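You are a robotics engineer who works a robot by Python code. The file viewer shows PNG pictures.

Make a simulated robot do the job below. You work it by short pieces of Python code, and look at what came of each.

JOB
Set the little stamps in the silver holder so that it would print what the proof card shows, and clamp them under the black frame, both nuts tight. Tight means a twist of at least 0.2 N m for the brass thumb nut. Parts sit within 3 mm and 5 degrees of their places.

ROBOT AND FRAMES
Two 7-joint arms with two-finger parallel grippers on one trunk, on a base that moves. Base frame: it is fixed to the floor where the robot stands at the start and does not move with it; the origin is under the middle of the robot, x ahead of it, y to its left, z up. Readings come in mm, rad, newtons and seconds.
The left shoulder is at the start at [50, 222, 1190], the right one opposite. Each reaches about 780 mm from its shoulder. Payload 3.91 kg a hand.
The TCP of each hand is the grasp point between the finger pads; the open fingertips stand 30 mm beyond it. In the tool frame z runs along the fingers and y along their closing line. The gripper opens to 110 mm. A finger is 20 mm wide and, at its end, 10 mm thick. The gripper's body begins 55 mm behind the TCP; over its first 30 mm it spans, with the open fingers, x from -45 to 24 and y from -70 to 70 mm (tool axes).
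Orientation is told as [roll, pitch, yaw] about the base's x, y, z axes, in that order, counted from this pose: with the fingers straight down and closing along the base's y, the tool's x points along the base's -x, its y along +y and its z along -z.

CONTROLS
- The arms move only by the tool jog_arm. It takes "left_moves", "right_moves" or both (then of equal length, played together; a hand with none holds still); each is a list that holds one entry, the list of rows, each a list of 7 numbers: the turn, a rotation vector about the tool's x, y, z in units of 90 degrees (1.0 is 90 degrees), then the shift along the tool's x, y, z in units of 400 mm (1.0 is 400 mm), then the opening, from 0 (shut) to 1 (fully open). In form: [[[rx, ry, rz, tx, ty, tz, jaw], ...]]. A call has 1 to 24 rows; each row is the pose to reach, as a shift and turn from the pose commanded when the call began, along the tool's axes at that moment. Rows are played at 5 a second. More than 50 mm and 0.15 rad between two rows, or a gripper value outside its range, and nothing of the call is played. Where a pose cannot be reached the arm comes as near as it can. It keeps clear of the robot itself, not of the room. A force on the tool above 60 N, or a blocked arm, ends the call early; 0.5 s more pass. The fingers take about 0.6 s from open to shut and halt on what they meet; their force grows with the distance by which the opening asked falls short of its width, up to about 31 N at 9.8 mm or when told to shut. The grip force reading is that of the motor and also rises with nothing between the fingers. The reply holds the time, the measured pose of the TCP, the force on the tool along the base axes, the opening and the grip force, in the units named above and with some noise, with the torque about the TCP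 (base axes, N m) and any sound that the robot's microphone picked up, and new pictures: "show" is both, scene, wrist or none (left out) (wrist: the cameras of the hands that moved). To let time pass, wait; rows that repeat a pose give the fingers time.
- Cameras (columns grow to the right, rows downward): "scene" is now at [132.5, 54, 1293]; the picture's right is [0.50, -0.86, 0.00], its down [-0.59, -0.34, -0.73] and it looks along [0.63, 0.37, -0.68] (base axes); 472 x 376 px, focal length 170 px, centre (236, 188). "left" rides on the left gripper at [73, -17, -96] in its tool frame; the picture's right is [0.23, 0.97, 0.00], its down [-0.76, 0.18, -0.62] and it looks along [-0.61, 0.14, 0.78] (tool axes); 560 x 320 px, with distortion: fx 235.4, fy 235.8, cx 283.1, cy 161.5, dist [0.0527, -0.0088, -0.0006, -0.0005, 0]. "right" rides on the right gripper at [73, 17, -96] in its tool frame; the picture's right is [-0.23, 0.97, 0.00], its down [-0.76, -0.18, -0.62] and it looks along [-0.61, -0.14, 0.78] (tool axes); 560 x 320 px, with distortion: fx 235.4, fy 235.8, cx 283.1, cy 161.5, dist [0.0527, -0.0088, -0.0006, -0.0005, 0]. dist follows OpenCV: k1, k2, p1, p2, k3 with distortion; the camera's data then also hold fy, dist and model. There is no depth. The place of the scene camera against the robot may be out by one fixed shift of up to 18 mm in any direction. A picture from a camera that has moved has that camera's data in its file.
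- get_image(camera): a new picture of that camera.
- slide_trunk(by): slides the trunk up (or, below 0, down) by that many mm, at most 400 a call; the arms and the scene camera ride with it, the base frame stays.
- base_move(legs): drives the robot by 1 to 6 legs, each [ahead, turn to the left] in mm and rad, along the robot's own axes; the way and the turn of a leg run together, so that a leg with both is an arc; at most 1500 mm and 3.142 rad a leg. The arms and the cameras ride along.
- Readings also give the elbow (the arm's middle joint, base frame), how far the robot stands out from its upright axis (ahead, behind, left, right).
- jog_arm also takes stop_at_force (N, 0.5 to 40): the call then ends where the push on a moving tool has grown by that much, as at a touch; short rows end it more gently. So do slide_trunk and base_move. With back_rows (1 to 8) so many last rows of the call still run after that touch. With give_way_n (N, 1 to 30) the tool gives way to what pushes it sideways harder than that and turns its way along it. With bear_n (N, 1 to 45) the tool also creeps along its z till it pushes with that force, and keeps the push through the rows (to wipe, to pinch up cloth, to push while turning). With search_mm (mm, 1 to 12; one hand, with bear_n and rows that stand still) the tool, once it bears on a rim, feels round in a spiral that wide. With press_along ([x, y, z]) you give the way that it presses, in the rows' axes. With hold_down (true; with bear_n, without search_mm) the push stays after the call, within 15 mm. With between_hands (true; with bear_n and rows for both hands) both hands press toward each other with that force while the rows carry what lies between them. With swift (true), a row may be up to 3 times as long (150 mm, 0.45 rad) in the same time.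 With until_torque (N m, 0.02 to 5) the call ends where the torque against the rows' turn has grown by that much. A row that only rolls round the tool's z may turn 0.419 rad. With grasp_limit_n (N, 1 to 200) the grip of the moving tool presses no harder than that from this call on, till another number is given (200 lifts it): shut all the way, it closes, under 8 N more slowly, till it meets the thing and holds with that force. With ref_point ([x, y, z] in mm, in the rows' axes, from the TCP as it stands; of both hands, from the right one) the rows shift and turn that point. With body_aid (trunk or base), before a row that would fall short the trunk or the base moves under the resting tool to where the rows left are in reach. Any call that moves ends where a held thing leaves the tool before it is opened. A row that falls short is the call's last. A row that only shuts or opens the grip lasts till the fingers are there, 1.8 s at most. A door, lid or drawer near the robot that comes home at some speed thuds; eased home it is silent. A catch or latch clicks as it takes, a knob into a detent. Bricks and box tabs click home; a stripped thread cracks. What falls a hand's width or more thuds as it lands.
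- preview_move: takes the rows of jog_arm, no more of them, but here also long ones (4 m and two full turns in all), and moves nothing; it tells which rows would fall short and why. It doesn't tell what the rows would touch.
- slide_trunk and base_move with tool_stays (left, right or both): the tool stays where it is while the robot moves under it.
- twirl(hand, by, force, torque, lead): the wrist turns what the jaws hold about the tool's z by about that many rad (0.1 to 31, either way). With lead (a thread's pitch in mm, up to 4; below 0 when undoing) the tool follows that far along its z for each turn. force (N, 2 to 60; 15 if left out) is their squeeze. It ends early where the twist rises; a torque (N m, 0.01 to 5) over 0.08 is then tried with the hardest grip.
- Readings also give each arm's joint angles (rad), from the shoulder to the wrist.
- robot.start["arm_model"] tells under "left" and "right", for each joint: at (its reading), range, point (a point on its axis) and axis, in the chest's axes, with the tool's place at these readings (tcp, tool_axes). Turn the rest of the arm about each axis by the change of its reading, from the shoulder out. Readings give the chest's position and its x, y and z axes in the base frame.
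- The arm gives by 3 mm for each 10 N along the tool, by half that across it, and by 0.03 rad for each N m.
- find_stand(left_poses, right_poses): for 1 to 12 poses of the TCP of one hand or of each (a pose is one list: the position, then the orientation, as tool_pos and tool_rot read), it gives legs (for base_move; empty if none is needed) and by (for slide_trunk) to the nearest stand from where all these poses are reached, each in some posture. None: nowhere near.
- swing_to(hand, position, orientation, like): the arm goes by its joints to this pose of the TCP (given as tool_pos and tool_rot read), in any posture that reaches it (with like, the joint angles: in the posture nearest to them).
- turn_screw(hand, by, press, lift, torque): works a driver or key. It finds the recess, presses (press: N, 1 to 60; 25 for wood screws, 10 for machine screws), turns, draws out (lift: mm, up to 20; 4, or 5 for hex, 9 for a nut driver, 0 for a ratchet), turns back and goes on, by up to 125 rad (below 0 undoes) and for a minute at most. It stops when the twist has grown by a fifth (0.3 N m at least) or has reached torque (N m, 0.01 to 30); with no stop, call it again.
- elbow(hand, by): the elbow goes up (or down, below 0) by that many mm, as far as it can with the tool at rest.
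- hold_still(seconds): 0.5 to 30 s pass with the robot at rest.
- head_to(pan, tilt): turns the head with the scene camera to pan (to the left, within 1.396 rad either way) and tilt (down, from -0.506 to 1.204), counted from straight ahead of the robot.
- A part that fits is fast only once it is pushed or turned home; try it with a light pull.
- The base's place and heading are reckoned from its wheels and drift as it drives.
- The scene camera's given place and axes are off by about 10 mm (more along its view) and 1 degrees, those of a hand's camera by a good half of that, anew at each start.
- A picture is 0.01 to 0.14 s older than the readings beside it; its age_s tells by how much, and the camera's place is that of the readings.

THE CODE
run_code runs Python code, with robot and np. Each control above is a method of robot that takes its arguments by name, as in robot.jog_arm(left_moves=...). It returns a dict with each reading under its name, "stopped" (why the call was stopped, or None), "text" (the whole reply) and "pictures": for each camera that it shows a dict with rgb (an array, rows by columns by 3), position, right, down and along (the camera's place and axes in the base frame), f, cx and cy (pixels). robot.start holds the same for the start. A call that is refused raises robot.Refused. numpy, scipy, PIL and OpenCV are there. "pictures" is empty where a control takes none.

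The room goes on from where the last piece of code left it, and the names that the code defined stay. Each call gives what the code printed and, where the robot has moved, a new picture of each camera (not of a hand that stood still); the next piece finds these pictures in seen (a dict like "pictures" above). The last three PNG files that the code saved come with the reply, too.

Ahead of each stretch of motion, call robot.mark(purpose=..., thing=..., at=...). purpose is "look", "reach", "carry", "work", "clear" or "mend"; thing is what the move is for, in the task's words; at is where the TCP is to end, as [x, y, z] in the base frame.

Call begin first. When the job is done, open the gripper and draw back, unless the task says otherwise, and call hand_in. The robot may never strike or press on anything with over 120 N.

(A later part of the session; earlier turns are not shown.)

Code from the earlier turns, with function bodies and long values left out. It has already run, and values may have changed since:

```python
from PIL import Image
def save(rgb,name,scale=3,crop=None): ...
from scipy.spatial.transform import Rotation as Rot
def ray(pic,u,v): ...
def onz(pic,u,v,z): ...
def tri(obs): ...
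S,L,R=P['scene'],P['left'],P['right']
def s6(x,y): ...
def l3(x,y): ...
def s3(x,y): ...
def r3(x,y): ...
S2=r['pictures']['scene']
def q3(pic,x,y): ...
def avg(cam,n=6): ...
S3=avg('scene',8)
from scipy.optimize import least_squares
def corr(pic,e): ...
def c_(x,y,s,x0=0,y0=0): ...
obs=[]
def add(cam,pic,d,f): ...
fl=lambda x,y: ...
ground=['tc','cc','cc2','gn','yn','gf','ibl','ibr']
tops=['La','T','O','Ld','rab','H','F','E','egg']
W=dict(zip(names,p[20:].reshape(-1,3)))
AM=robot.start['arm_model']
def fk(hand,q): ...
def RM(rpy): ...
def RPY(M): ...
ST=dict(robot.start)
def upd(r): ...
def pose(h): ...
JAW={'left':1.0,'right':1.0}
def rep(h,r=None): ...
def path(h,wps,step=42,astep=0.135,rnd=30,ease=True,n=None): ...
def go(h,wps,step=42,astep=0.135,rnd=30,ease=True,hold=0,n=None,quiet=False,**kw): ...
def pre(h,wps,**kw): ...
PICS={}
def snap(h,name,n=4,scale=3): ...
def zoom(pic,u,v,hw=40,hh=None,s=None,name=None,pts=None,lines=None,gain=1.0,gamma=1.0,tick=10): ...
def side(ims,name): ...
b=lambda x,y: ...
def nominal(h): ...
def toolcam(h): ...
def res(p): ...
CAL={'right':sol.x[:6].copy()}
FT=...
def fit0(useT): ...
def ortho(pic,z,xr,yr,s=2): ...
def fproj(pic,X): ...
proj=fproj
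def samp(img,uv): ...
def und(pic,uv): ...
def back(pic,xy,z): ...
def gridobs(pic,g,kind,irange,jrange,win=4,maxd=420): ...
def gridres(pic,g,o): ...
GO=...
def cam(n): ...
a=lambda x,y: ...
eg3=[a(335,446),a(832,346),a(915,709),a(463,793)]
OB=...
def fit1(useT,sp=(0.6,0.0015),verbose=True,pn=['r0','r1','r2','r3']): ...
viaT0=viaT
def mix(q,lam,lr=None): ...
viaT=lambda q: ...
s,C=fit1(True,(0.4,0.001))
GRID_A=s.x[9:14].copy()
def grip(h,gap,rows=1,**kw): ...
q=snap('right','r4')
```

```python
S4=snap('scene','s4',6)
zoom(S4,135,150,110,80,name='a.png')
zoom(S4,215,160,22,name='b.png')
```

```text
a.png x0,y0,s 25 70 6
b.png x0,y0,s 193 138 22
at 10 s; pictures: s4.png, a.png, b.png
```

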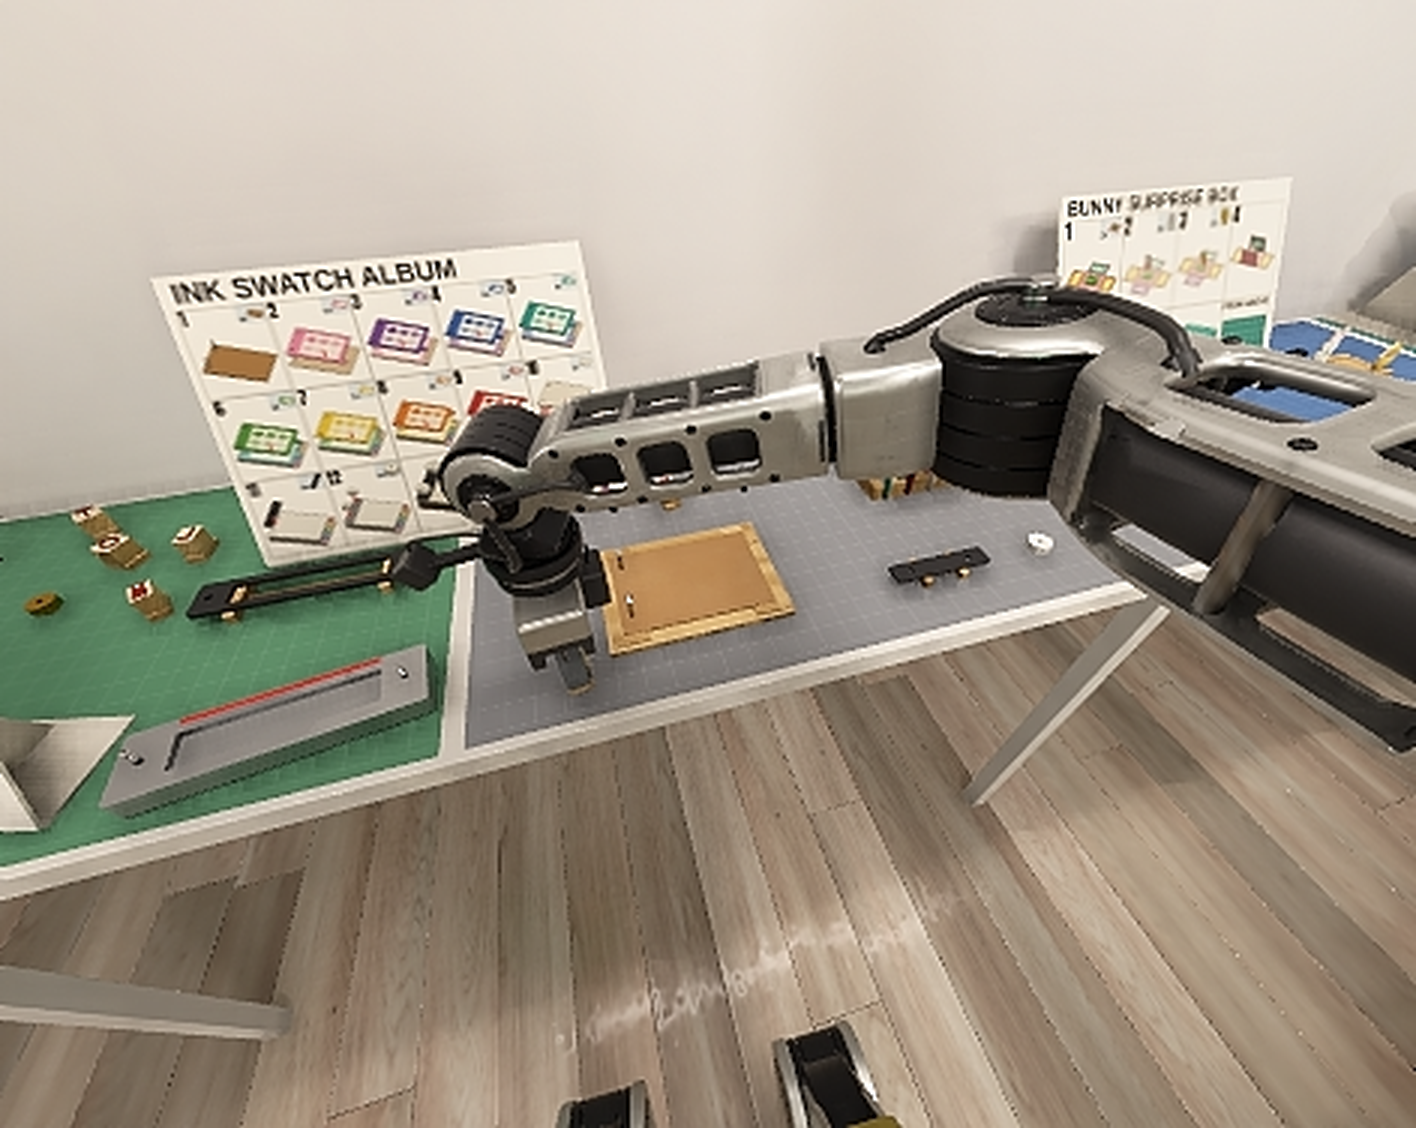

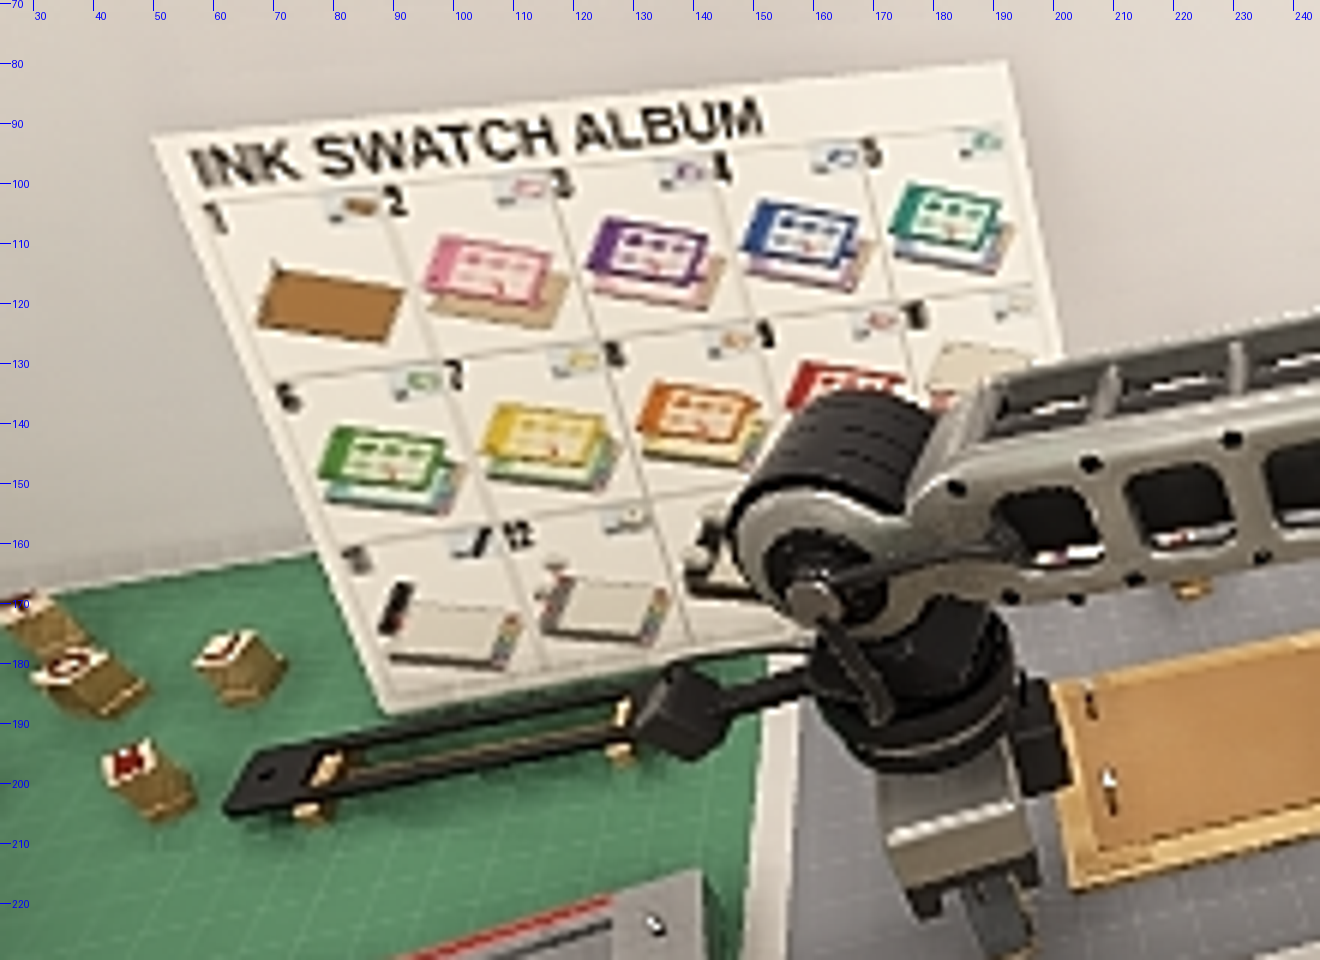

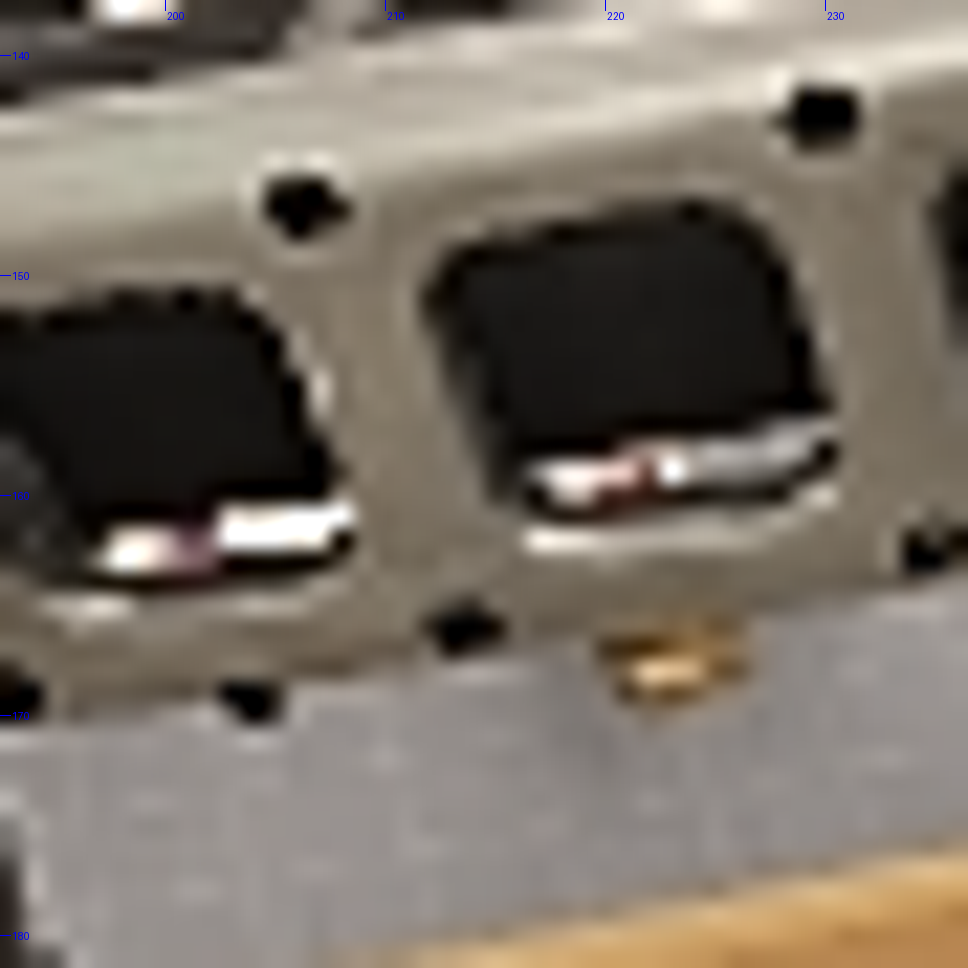

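```python
add('s',S4,dict(itl=(150,136),itr=(1008,60),ibl=(385,714),O=(68,664),Ld=(226,650),rab=(130,765),rr=(613,901),t1=(1074,890)),lambda x,y:c_(x,y,6,25,70))
add('s',S4,dict(gn=(439,753),yn=(465,748),rl=(181,721),cc=(39,830),cc2=(136,715),t3=(751,521),t4=(796,612),nut1=(41,600)),lambda x,y:c_(x,y,3))
add('s',S2,dict(itr=(410,337)),lambda x,y:c_(x,y,3)); add('s',S,dict(itl=(732,258)),lambda x,y:c_(x,y,3))
add('r',viaT(PICS['r1']),dict(egg=(714,810),H=(261,638),t1=(746,728),t4=(940,402)),fl)
names=sorted({o[2] for o in obs})
X0={n:W.get(n,np.array([760,400 if n=='itl' else 0,1130])) for n in names}
def res(p):
    E={'s':p[0:6],'l':p[6:12],'r':CAL['right']}; X=dict(zip(names,p[12:].reshape(-1,3)))
    out=[]; cc={}
    for cam_,pic,k,uv in obs:
        if id(pic) not in cc: cc[id(pic)]=corr(pic,E[cam_])
        out+=list((proj(cc[id(pic)],X[k])[0]-uv)/0.6)
    out+=list(p[0:3]/10)+list(p[3:6]/0.015)+list(p[6:9]/4)+list(p[9:12]/0.008)
    out+=[(X[k][2]-860.3)/0.5 for k in ground]+[(X[k][2]-891.5)/0.3 for k in tops]+[X['rl'][2]-X['rr'][2]]
    out+=list((X['itl']-X['ibl']-X['itr']+X['ibr'])/1)+[(X['itl']-X['ibl'])@(X['ibr']-X['ibl'])/420]
    return np.array(out)
sol=least_squares(res,np.r_[np.zeros(12),np.concatenate([X0[n] for n in names])],loss='soft_l1',x_scale='jac')
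p=sol.x; print(p[:12].reshape(2,6),np.sqrt(np.mean(sol.fun**2)))
CAL['scene']=p[0:6].copy(); CAL['left']=p[6:12].copy()
W=dict(zip(names,p[12:].reshape(-1,3)))
for n in names: print(n,W[n].round())
ims=[]
for n in ['E','F','H']:
    for pic in [S2,S3]:
        c=W[n]; ims.append(Image.fromarray(ortho(corr(pic,CAL['scene']),891,(c[0]-30,c[0]+30),(c[1]-25,c[1]+25),5)))
side(ims,'a.png')
ims=[]
for n in ['La','Ld','O','rab']:
    for pic in [S3]:
        c=W[n]; ims.append(Image.fromarray(ortho(corr(pic,CAL['scene']),891,(c[0]-30,c[0]+30),(c[1]-30,c[1]+30),5)))
side(ims,'b.png')
def ik(h,pos,rpy,base,q0,dz=0):
    bx,by,bh=base; Rb=Rot.from_euler('z',bh).as_matrix(); pt=Rb.T@(np.array(pos)-[bx,by,1190+dz]); Mt=Rb.T@RM(rpy)
    lo,hi=np.array(AM[h]['range']).T
    def f(q):
        p,M,_=fk(h,q); return np.r_[p-pt,300*Rot.from_matrix(Mt.T@M).as_rotvec(),0.3*(q-q0)]
    s=least_squares(f,np.clip(q0,lo+.06,hi-.06),bounds=(lo+.05,hi-.05)); return s.x,np.linalg.norm(s.fun[:6]).round(1),(Rb@fk(h,s.x)[2][3]+[bx,by,1190+dz]).round()
```

```text
[[-10.64    9.452   6.602   0.011  -0.004   0.018]
 [  1.179   2.952  -7.998  -0.006  -0.003  -0.   ]] 0.5953048434717639
E [808. -50. 891.]
F [672. -63. 891.]
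H [606.  96. 891.]
La [745. 745. 891.]
Ld [702. 494. 891.]
O [707. 576. 891.]
T [775. 638. 891.]
cc [382. 473. 860.]
cc2 [475. 455. 860.]
egg [430.  60. 891.]
gf [825. 831. 860.]
gn [379. 181. 860.]
ibl [661. 412. 860.]
ibr [684. -13. 860.]
itl [ 810.  421. 1126.]
itr [ 834.   -4. 1126.]
nut1 [657. 637. 862.]
rab [611. 498. 892.]
rl [443. 389. 882.]
rr [474. 237. 882.]
t1 [445.  28. 863.]
t2 [587.  37. 869.]
t3 [ 603. -155.  866.]
t4 [ 456. -163.  867.]
tc [328. 807. 860.]
yn [379. 159. 860.]
at 10 s; pictures: a.png, b.png
```

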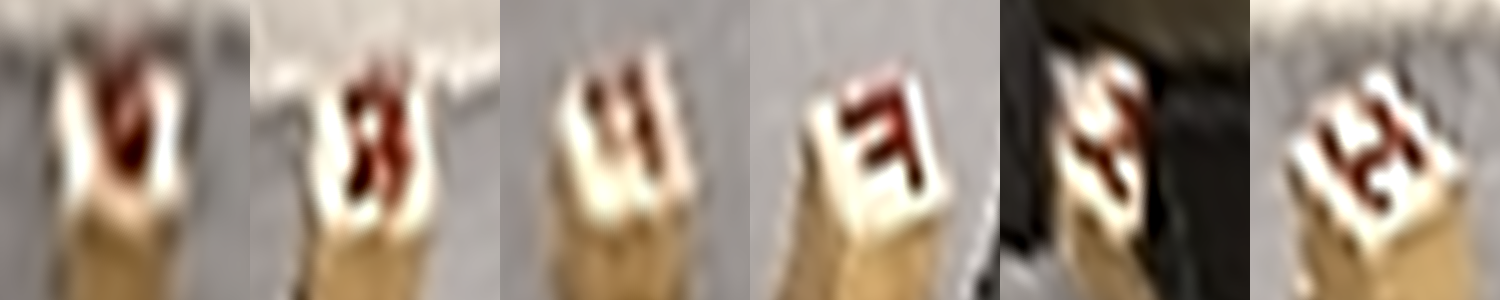

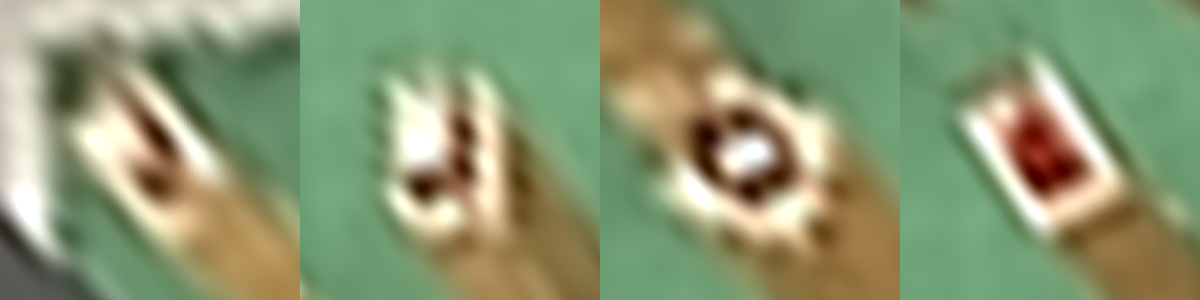

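```python
wp=[([430,55,960],[0,0,-1.25],None),([385,-125,1010],[0,0,0.77],None)]
pre('right',wp)
q0=np.array(ST['right_joint angles']); qq=q0.copy(); qq[6]=-2.6
for p,rpy,q in [([420,372,922],[0,0,1.77],qq),([606,96,903],[0,0,-0.92],q0),([448,262,922],[0,0,-1.37],q0),([808,-58,903],[0,0.58,-1.5],q0),([445,275,922],[0,0.58,-1.37],q0)]:
    print(p,RM(rpy)[:,2],ik('right',p,rpy,(133,79,1.0),q))
robot.mark(purpose="carry",thing="egg stamp",at=[420,372,922])
r=go('right',wp)
```

```text
18 every row is in reach
[420, 372, 922] [ 0.  0. -1.] (array([ 1.52 ,  0.519, -1.771,  1.843, -1.675,  1.366, -2.572]), np.float64(0.0), array([ 601.,  156., 1173.]))
[606, 96, 903] [ 0.  0. -1.] (array([ 1.378,  1.697, -1.777,  2.235, -1.805,  1.246, -0.648]), np.float64(0.0), array([ 587., -175., 1189.]))
[448, 262, 922] [ 0.  0. -1.] (array([ 1.459,  0.888, -1.753,  2.243, -1.796,  1.406,  0.608]), np.float64(0.0), array([ 640.,   52., 1164.]))
[808, -58, 903] [-0.039  0.547 -0.836] (array([ 1.832,  1.896, -2.162,  1.157, -0.886,  1.171, -1.6  ]), np.float64(0.0), array([ 549., -216., 1159.]))
[445, 275, 922] [-0.109  0.537 -0.836] (array([ 1.118,  1.217, -1.602,  2.452, -2.366,  0.916,  0.643]), np.float64(0.0), array([ 635.,  -54., 1136.]))
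t 14.0 right pos [385.9, -124.7, 1008.9] rot [0.006, -0.003, 0.772] F [-0.5, 0.3, 0.7] T [-0.03, -0.02, 0.0] gap 24.9 grip 31.0 q [1.642, 0.7, -1.627, 2.0, -1.52, 1.532, -2.616] elbow [292.8, -398.0, 1205.6] stop None
["right joints allow a turn about the tool's z of: [5.585, -0.349]"]
at 14 s; pictures: scene, right
```

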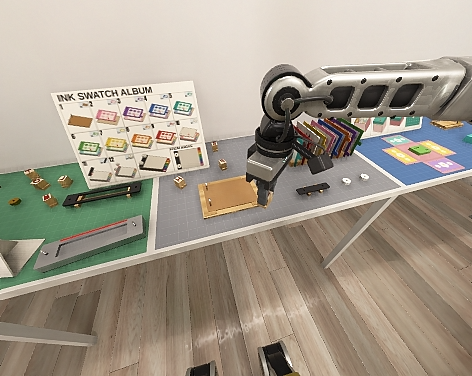

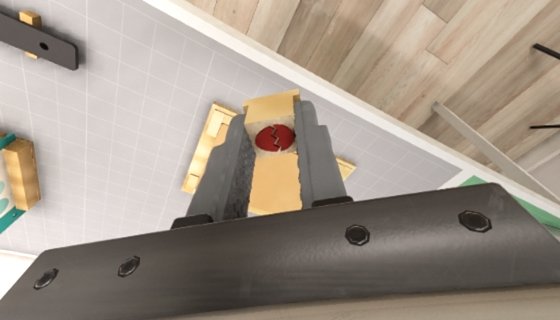

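```python
S5=snap('scene','s5',6)
r=upd(robot.base_move(legs=[[160,1.0]])); print(r['text'])
q=snap('right','r5'); snap('scene','s6'); snap('left','l1')
```

```text
t: 17.0
left_tool_pos: [24.2, 460.4, 1138.7]
left_tool_rot: [-0.002, -0.002, 0.971]
left_contact_force: [0.0, -0.2, -0.1]
left_torque: [0.01, 0.01, -0.02]
left_finger_gap: 110.2
left_grip_force: 0.1
left_joint angles: [0.229, 1.881, 0.236, 2.344, -1.023, 1.674, -2.339]
left_elbow: [-251.8, 394.5, 1289.7]
right_tool_pos: [457.6, 321.4, 1008.4]
right_tool_rot: [0.007, -0.004, 1.743]
right_contact_force: [-0.6, 0.7, 0.4]
right_torque: [-0.01, -0.03, -0.02]
right_finger_gap: 24.9
right_grip_force: 31.1
right_joint angles: [1.642, 0.7, -1.627, 2.0, -1.52, 1.532, -2.615]
right_elbow: [629.4, 87.1, 1208.3]
trunk travel left (down, up): [-433.0, 49.0]
robot x, y, heading: [133.7, 75.8, 0.97]
stands out: [443.0, 293.0, 576.0, 458.0]
chest position: [136.7, 72.8, 1191.0]
chest axes: [[0.564, 0.8258, 0.0002], [-0.8258, 0.564, 0.0001], [0.0, -0.0002, 1.0]]
head pan, tilt: [-0.201, 0.799]
at 17 s; pictures: scene, right, left, r5.png, s6.png, l1.png
```

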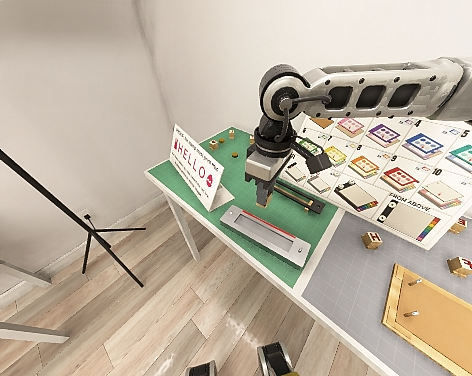

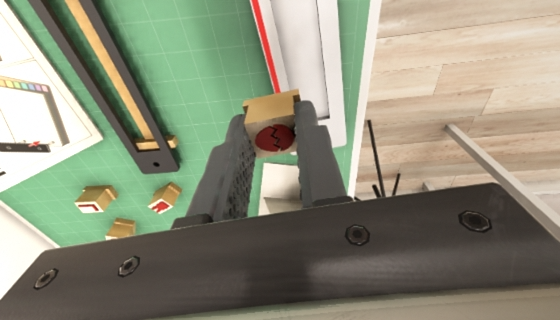

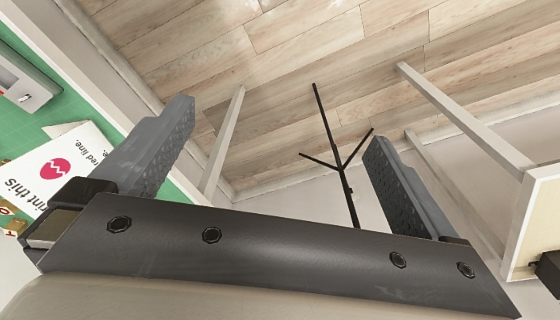

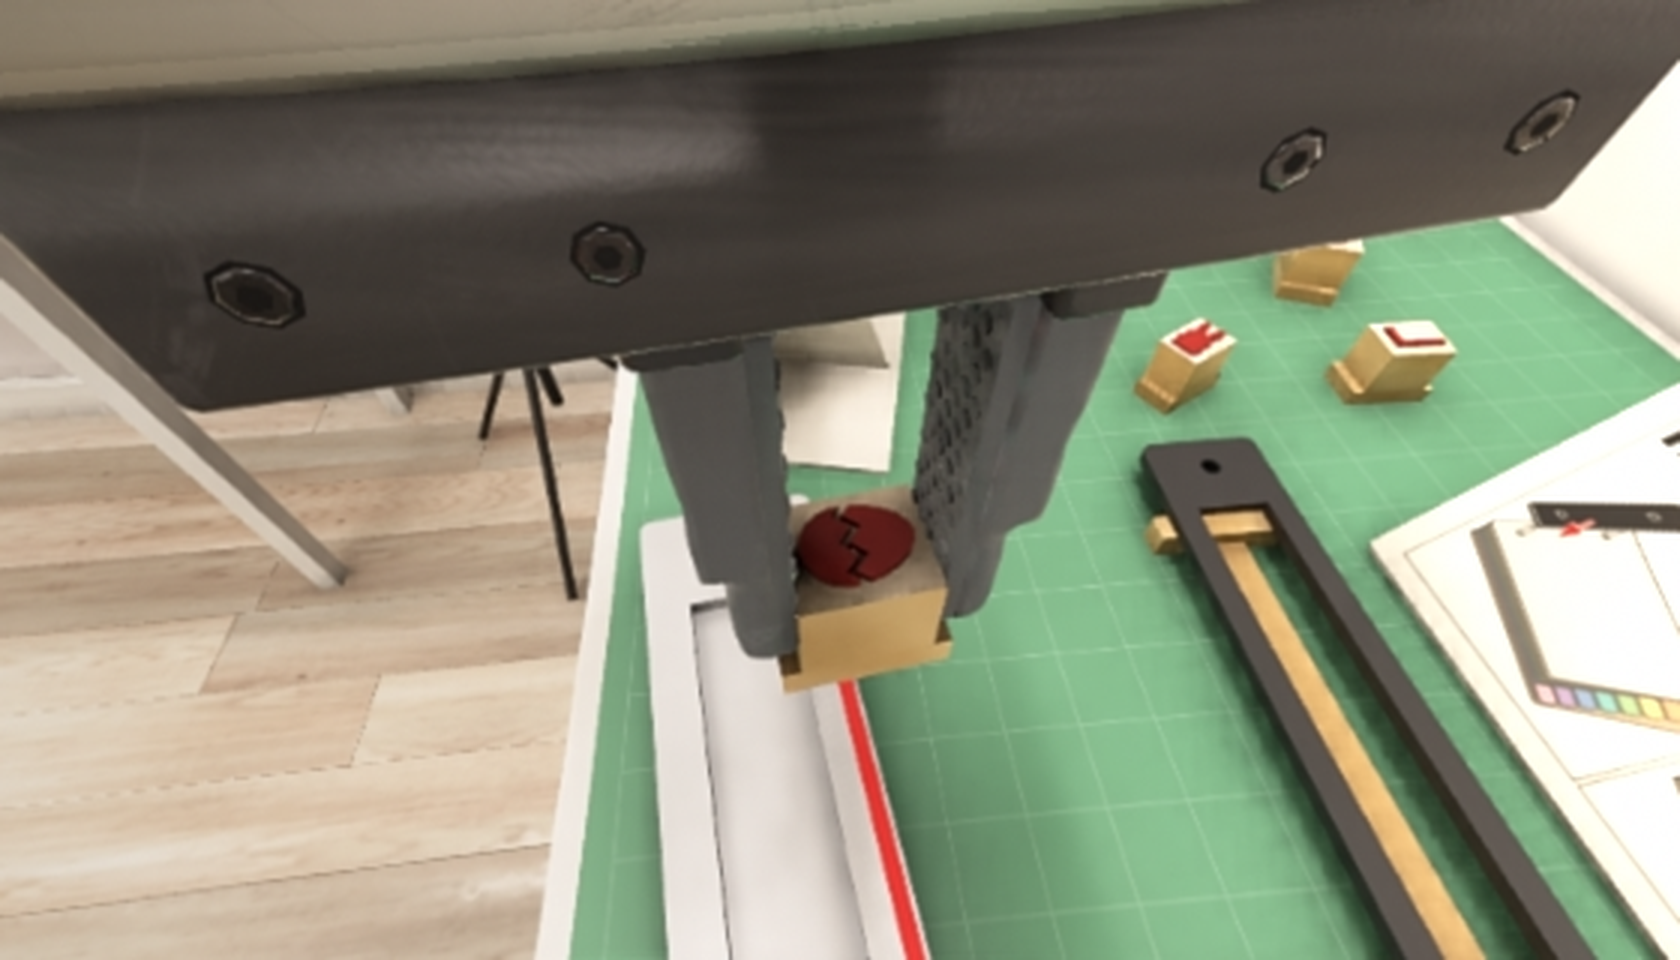

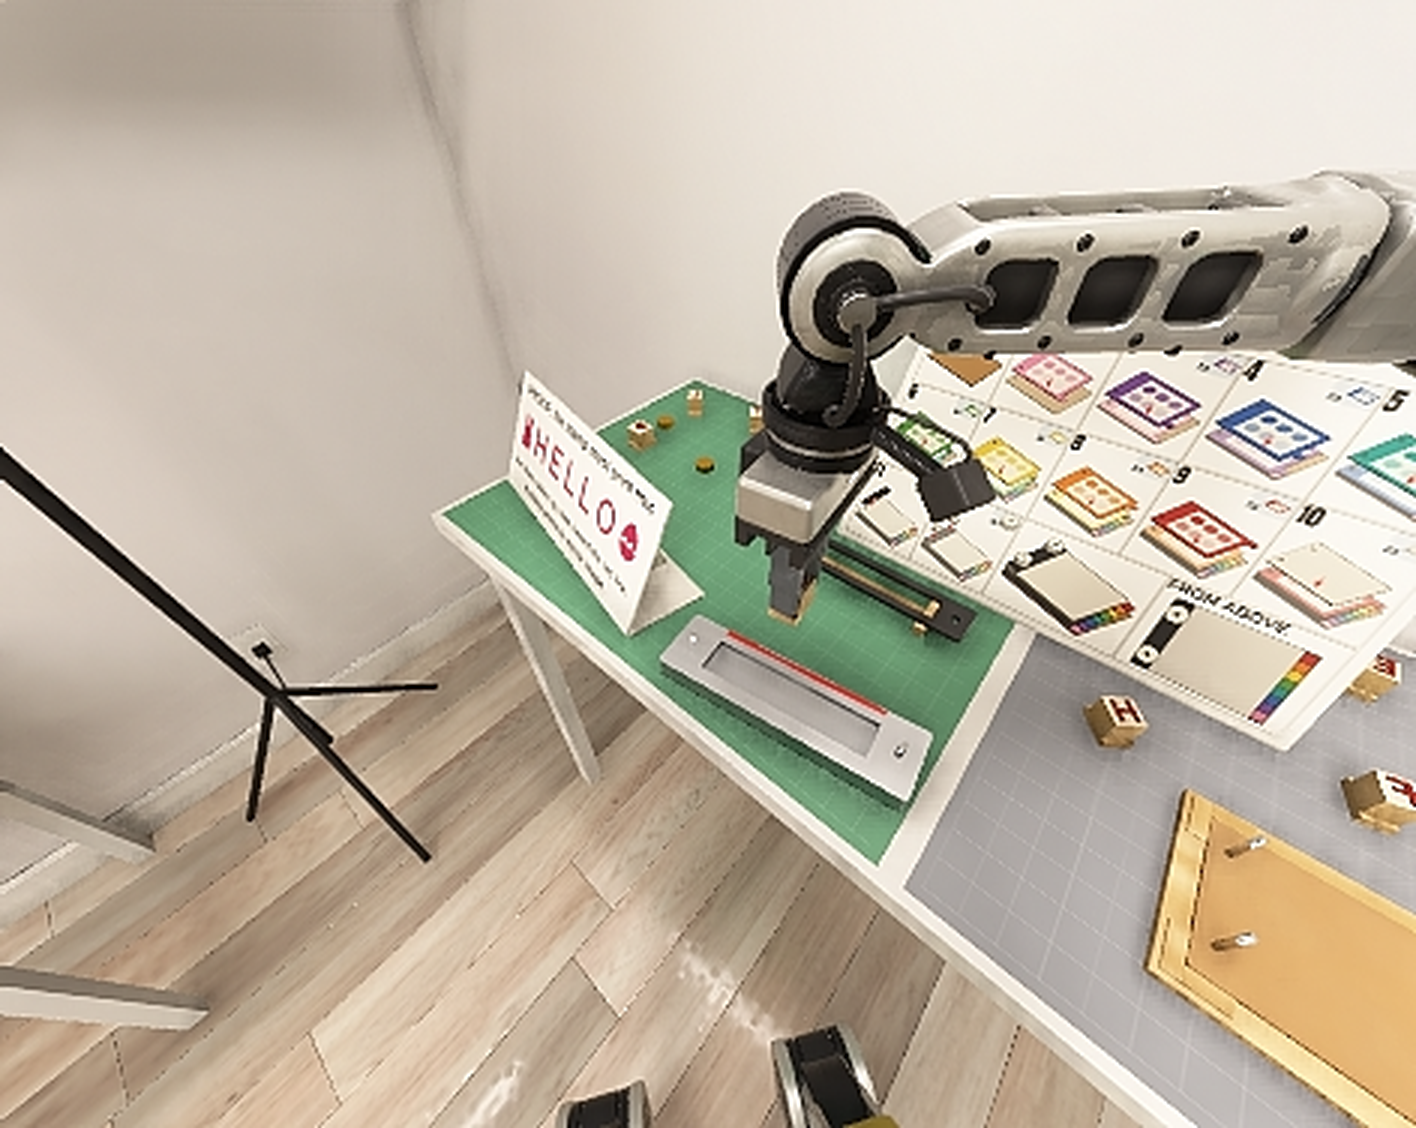

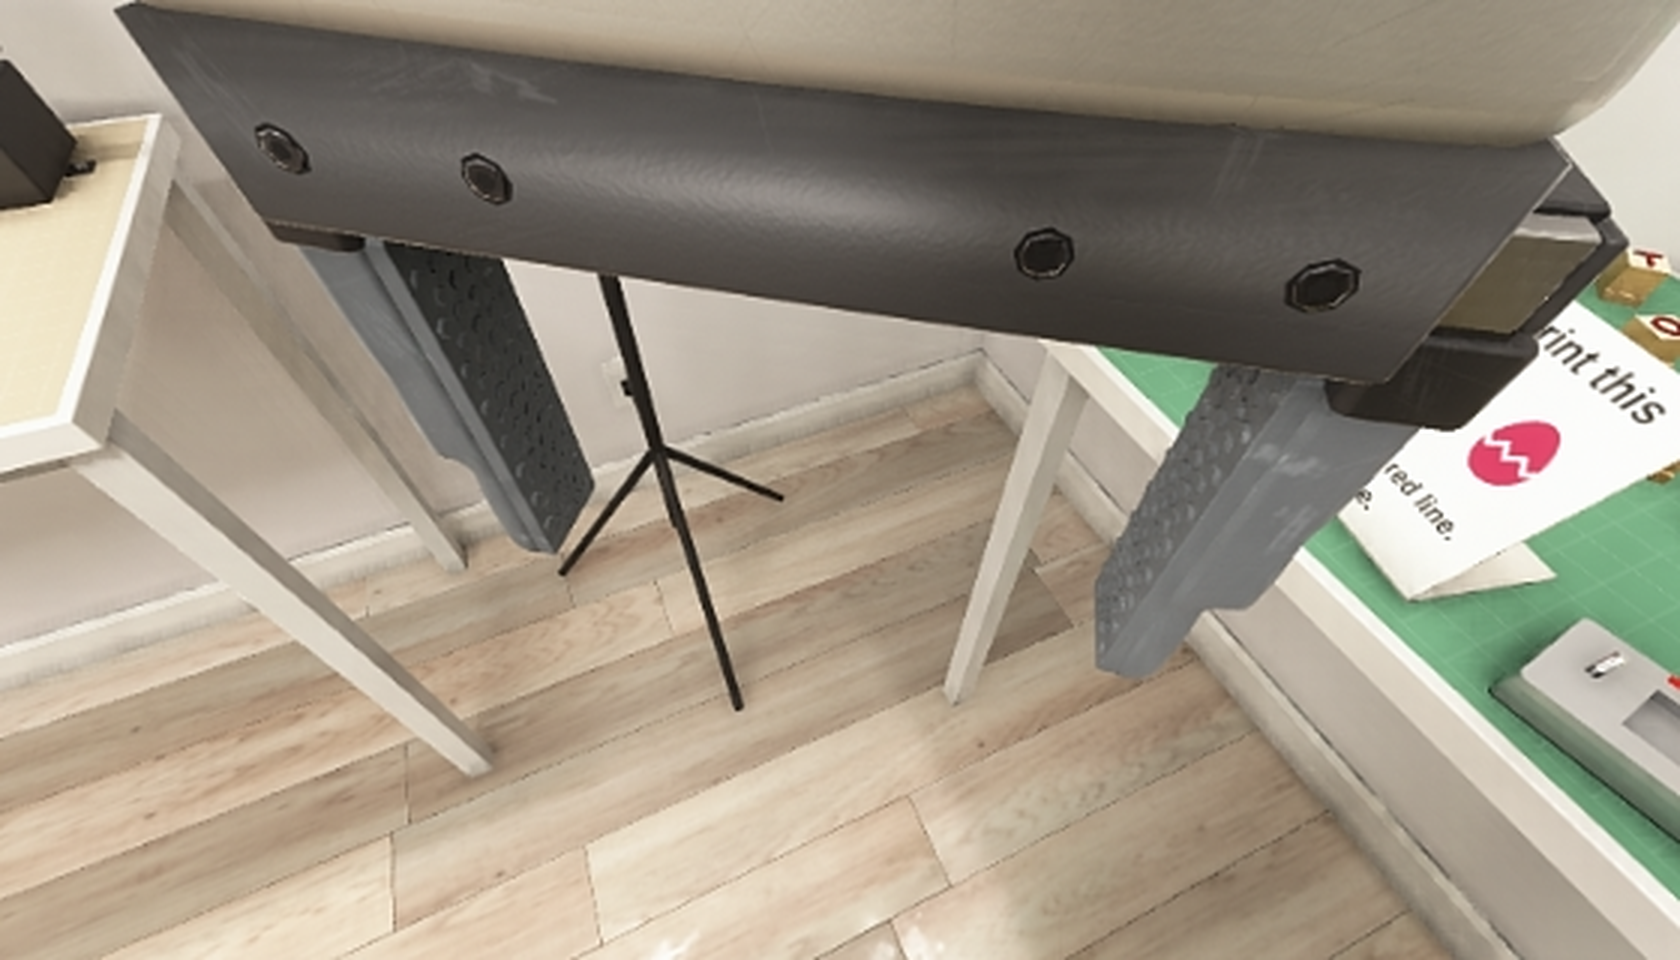

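```python
zoom(PICS['r5'],305,80,60,80,name='a.png',gamma=2.0)
side([zoom(PICS['s6'],222,143,22,s=16),zoom(PICS['s6'],452,228,18,22,s=16)],'b.png')
zoom(PICS['s6'],265,235,50,36,name='c.png')
```

```text
a.png x0,y0,s 245 0 6
c.png x0,y0,s 215 199 13
at 17 s; pictures: a.png, b.png, c.png
```

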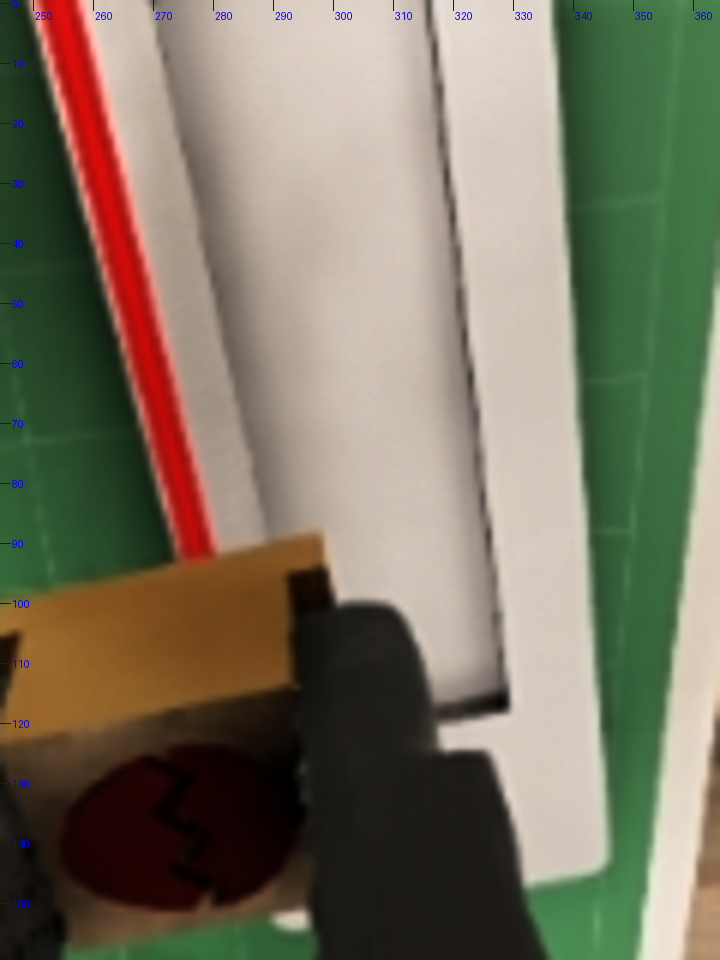

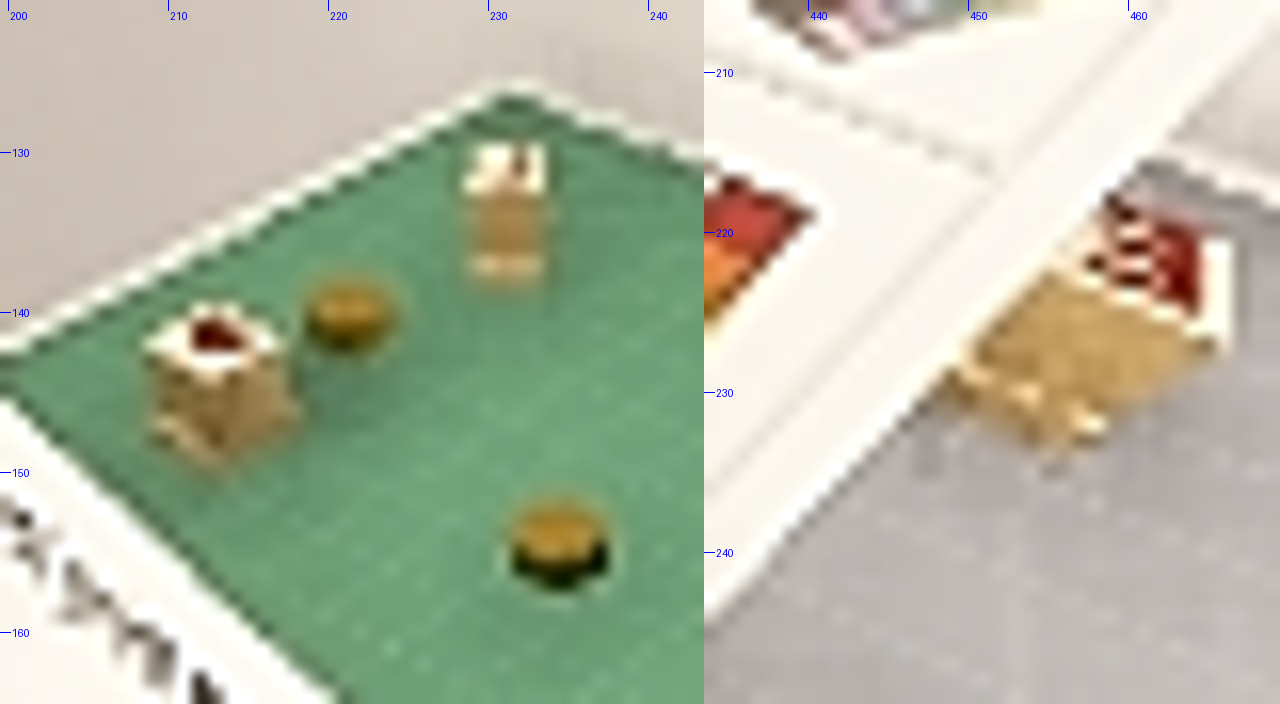

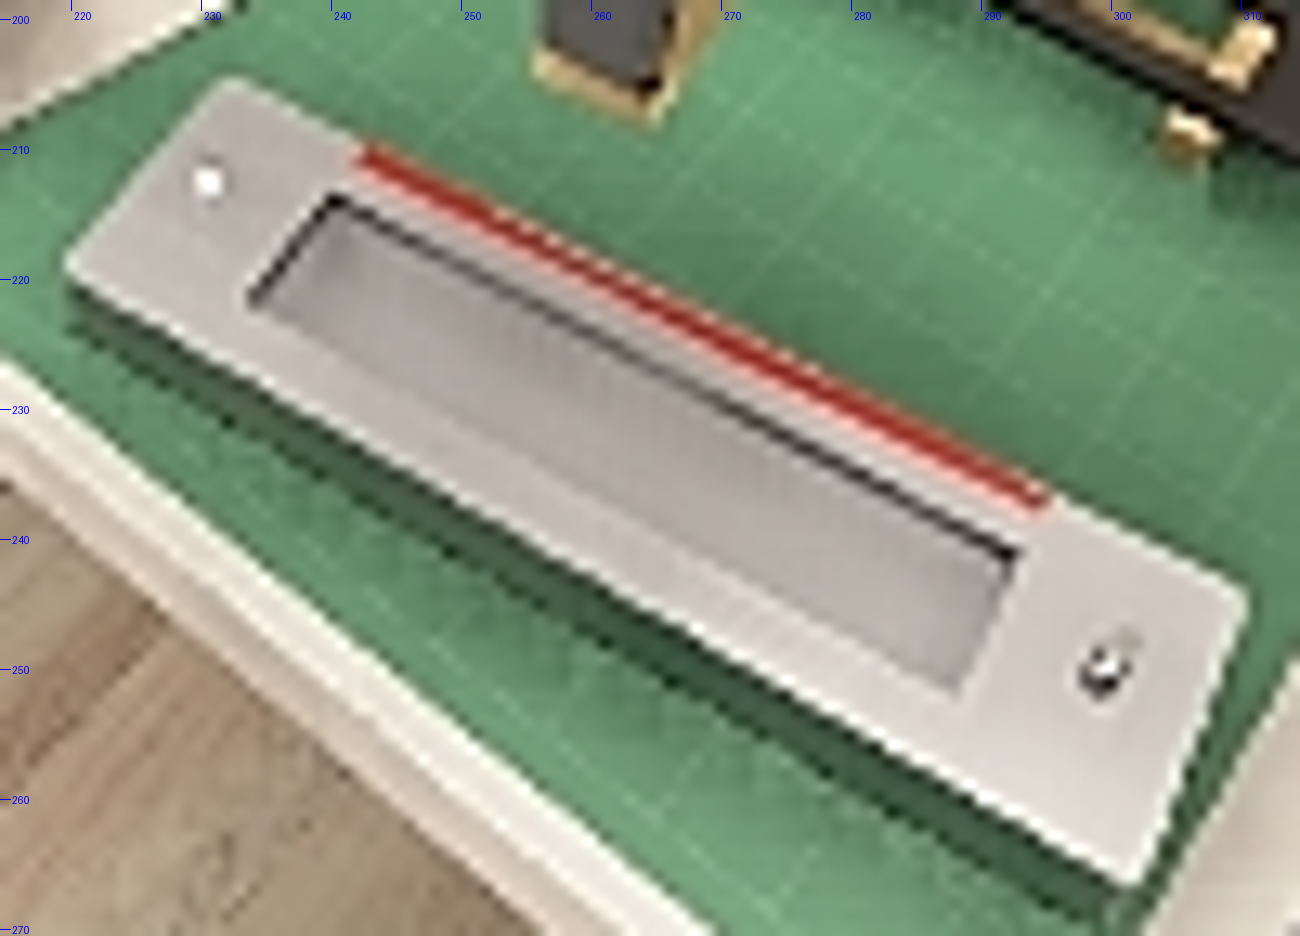

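```python
c5=cam('r5'); a=lambda x,y:c_(x,y,6,245,0)
for n,uv in dict(corner=a(511,711),end2=a(437,724),near0=a(434,2),far0=a(151,2),far1=a(271,538),out0=a(552,2),out1=a(611,850),outf0=a(30,2),outf1=a(178,560),oend=a(530,888)).items():
    print(n,onz(c5,*uv,882))
s6c=corr(PICS['s6'],CAL['scene']); a=lambda x,y:c_(x,y,13,215,199)
for uv in [(243,303),(331,187),(1027,548),(958,698),(207,182),(1105,667)]: print(onz(s6c,*a(*uv),882))
l0=cam('l0')
for uv in [(766,551),(770,505),(1023,512),(1030,558)]: print('l',onz(l0,*fl(*uv),882))
# stamp in hand
tc=corr(toolcam('right'),CAL['right']); a=lambda x,y:c_(x,y,10,210,80)
print(tc['position'])
def onx(pic,uv,x):
    o,r=ray(pic,*uv); return o+r*(x-o[0])/r[0]
for uv in [(333,442),(835,343),(334,212),(885,86),(322,268),(893,143),(832,157),(383,256)]: print(onx(tc,a(*uv),11.3))
zoom(PICS['r5'],272,120,45,40,name='a.png')
```

```text
corner [405.6   373.762 882.   ]
end2 [418.227 375.48  882.   ]
near0 [422.951 273.567 882.   ]
far0 [458.456 271.568 882.   ]
far1 [445.815 340.743 882.   ]
out0 [408.143 274.498 882.   ]
out1 [385.016 403.886 882.   ]
outf0 [473.592 270.817 882.   ]
outf1 [460.777 343.47  882.   ]
oend [399.276 411.63  882.   ]
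[405.129 375.118 882.   ]
[439.856 381.903 882.   ]
[467.922 226.577 882.   ]
[433.218 220.491 882.   ]
[422.246 402.852 882.   ]
[456.734 203.965 882.   ]
l [398.9   381.637 882.   ]
l [432.462 388.763 882.   ]
l [463.538 232.598 882.   ]
l [430.29  226.696 882.   ]
[ 66.727  20.173 -92.255]
[ 11.3  -13.42  14.56]
[11.3   12.94  14.031]
[ 11.3   -17.253  43.746]
[11.3   17.071 44.265]
[ 11.3   -16.966  36.03 ]
[11.3   17.098 36.041]
[11.3   13.568 35.98 ]
[ 11.3   -13.202  35.872]
a.png x0,y0,s 227 80 12
at 17 s; pictures: a.png
```

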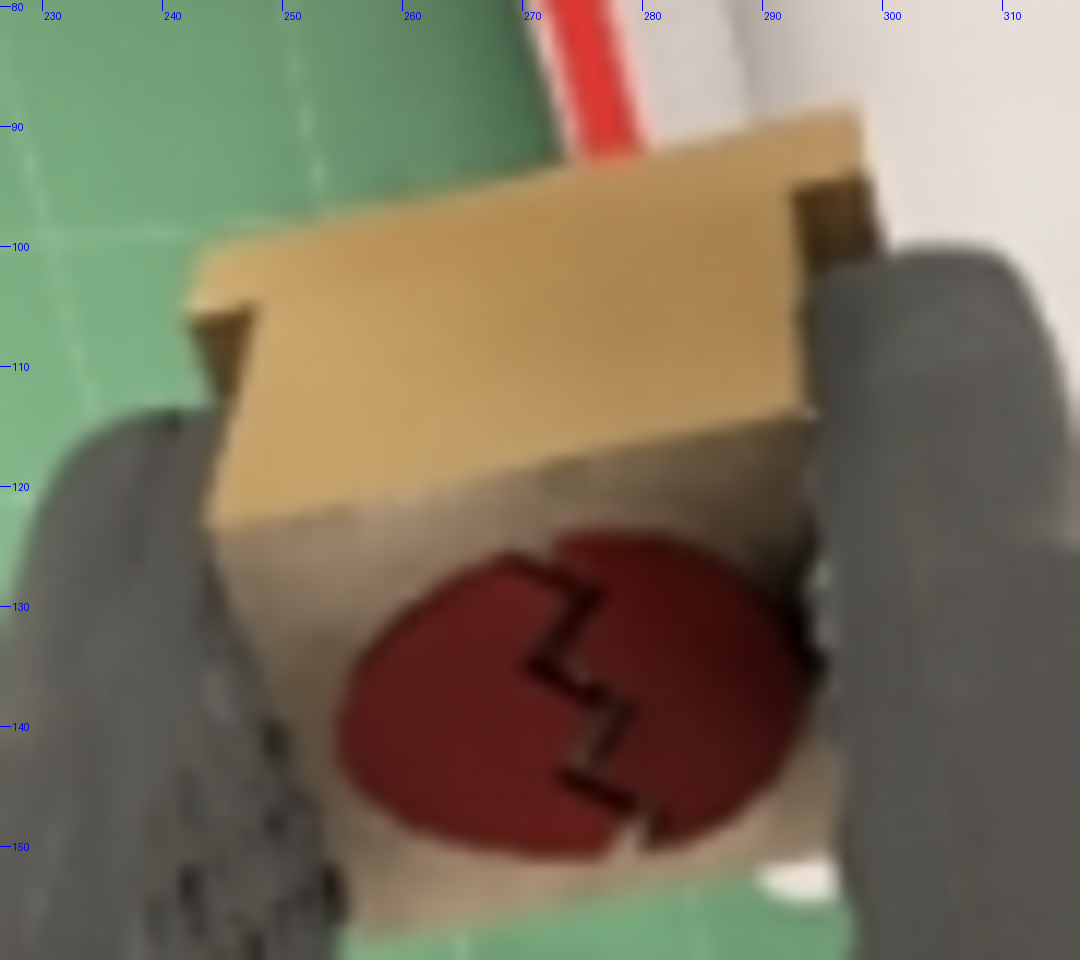

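```python
r=go('right',[([428,357,960],[0,0,0.176+np.pi/2],None),([425.3,362.3,932],None,None)],step=25)
q=snap('right','r6')
zoom(q,275,100,110,100,name='a.png',gamma=1.5)
```

```text
t 18.4 right pos [425.1, 361.2, 932.1] rot [0.004, 0.001, 1.746] F [-0.2, -0.4, -0.3] T [-0.02, 0.01, -0.01] gap 24.9 grip 31.4 q [1.496, 0.504, -1.712, 1.84, -1.679, 1.417, -2.569] elbow [604.6, 140.4, 1169.8] stop None
["right joints allow a turn about the tool's z of: [5.585, -0.349]"]
a.png x0,y0,s 165 0 5
at 18 s; pictures: scene, right, r6.png, a.png
```

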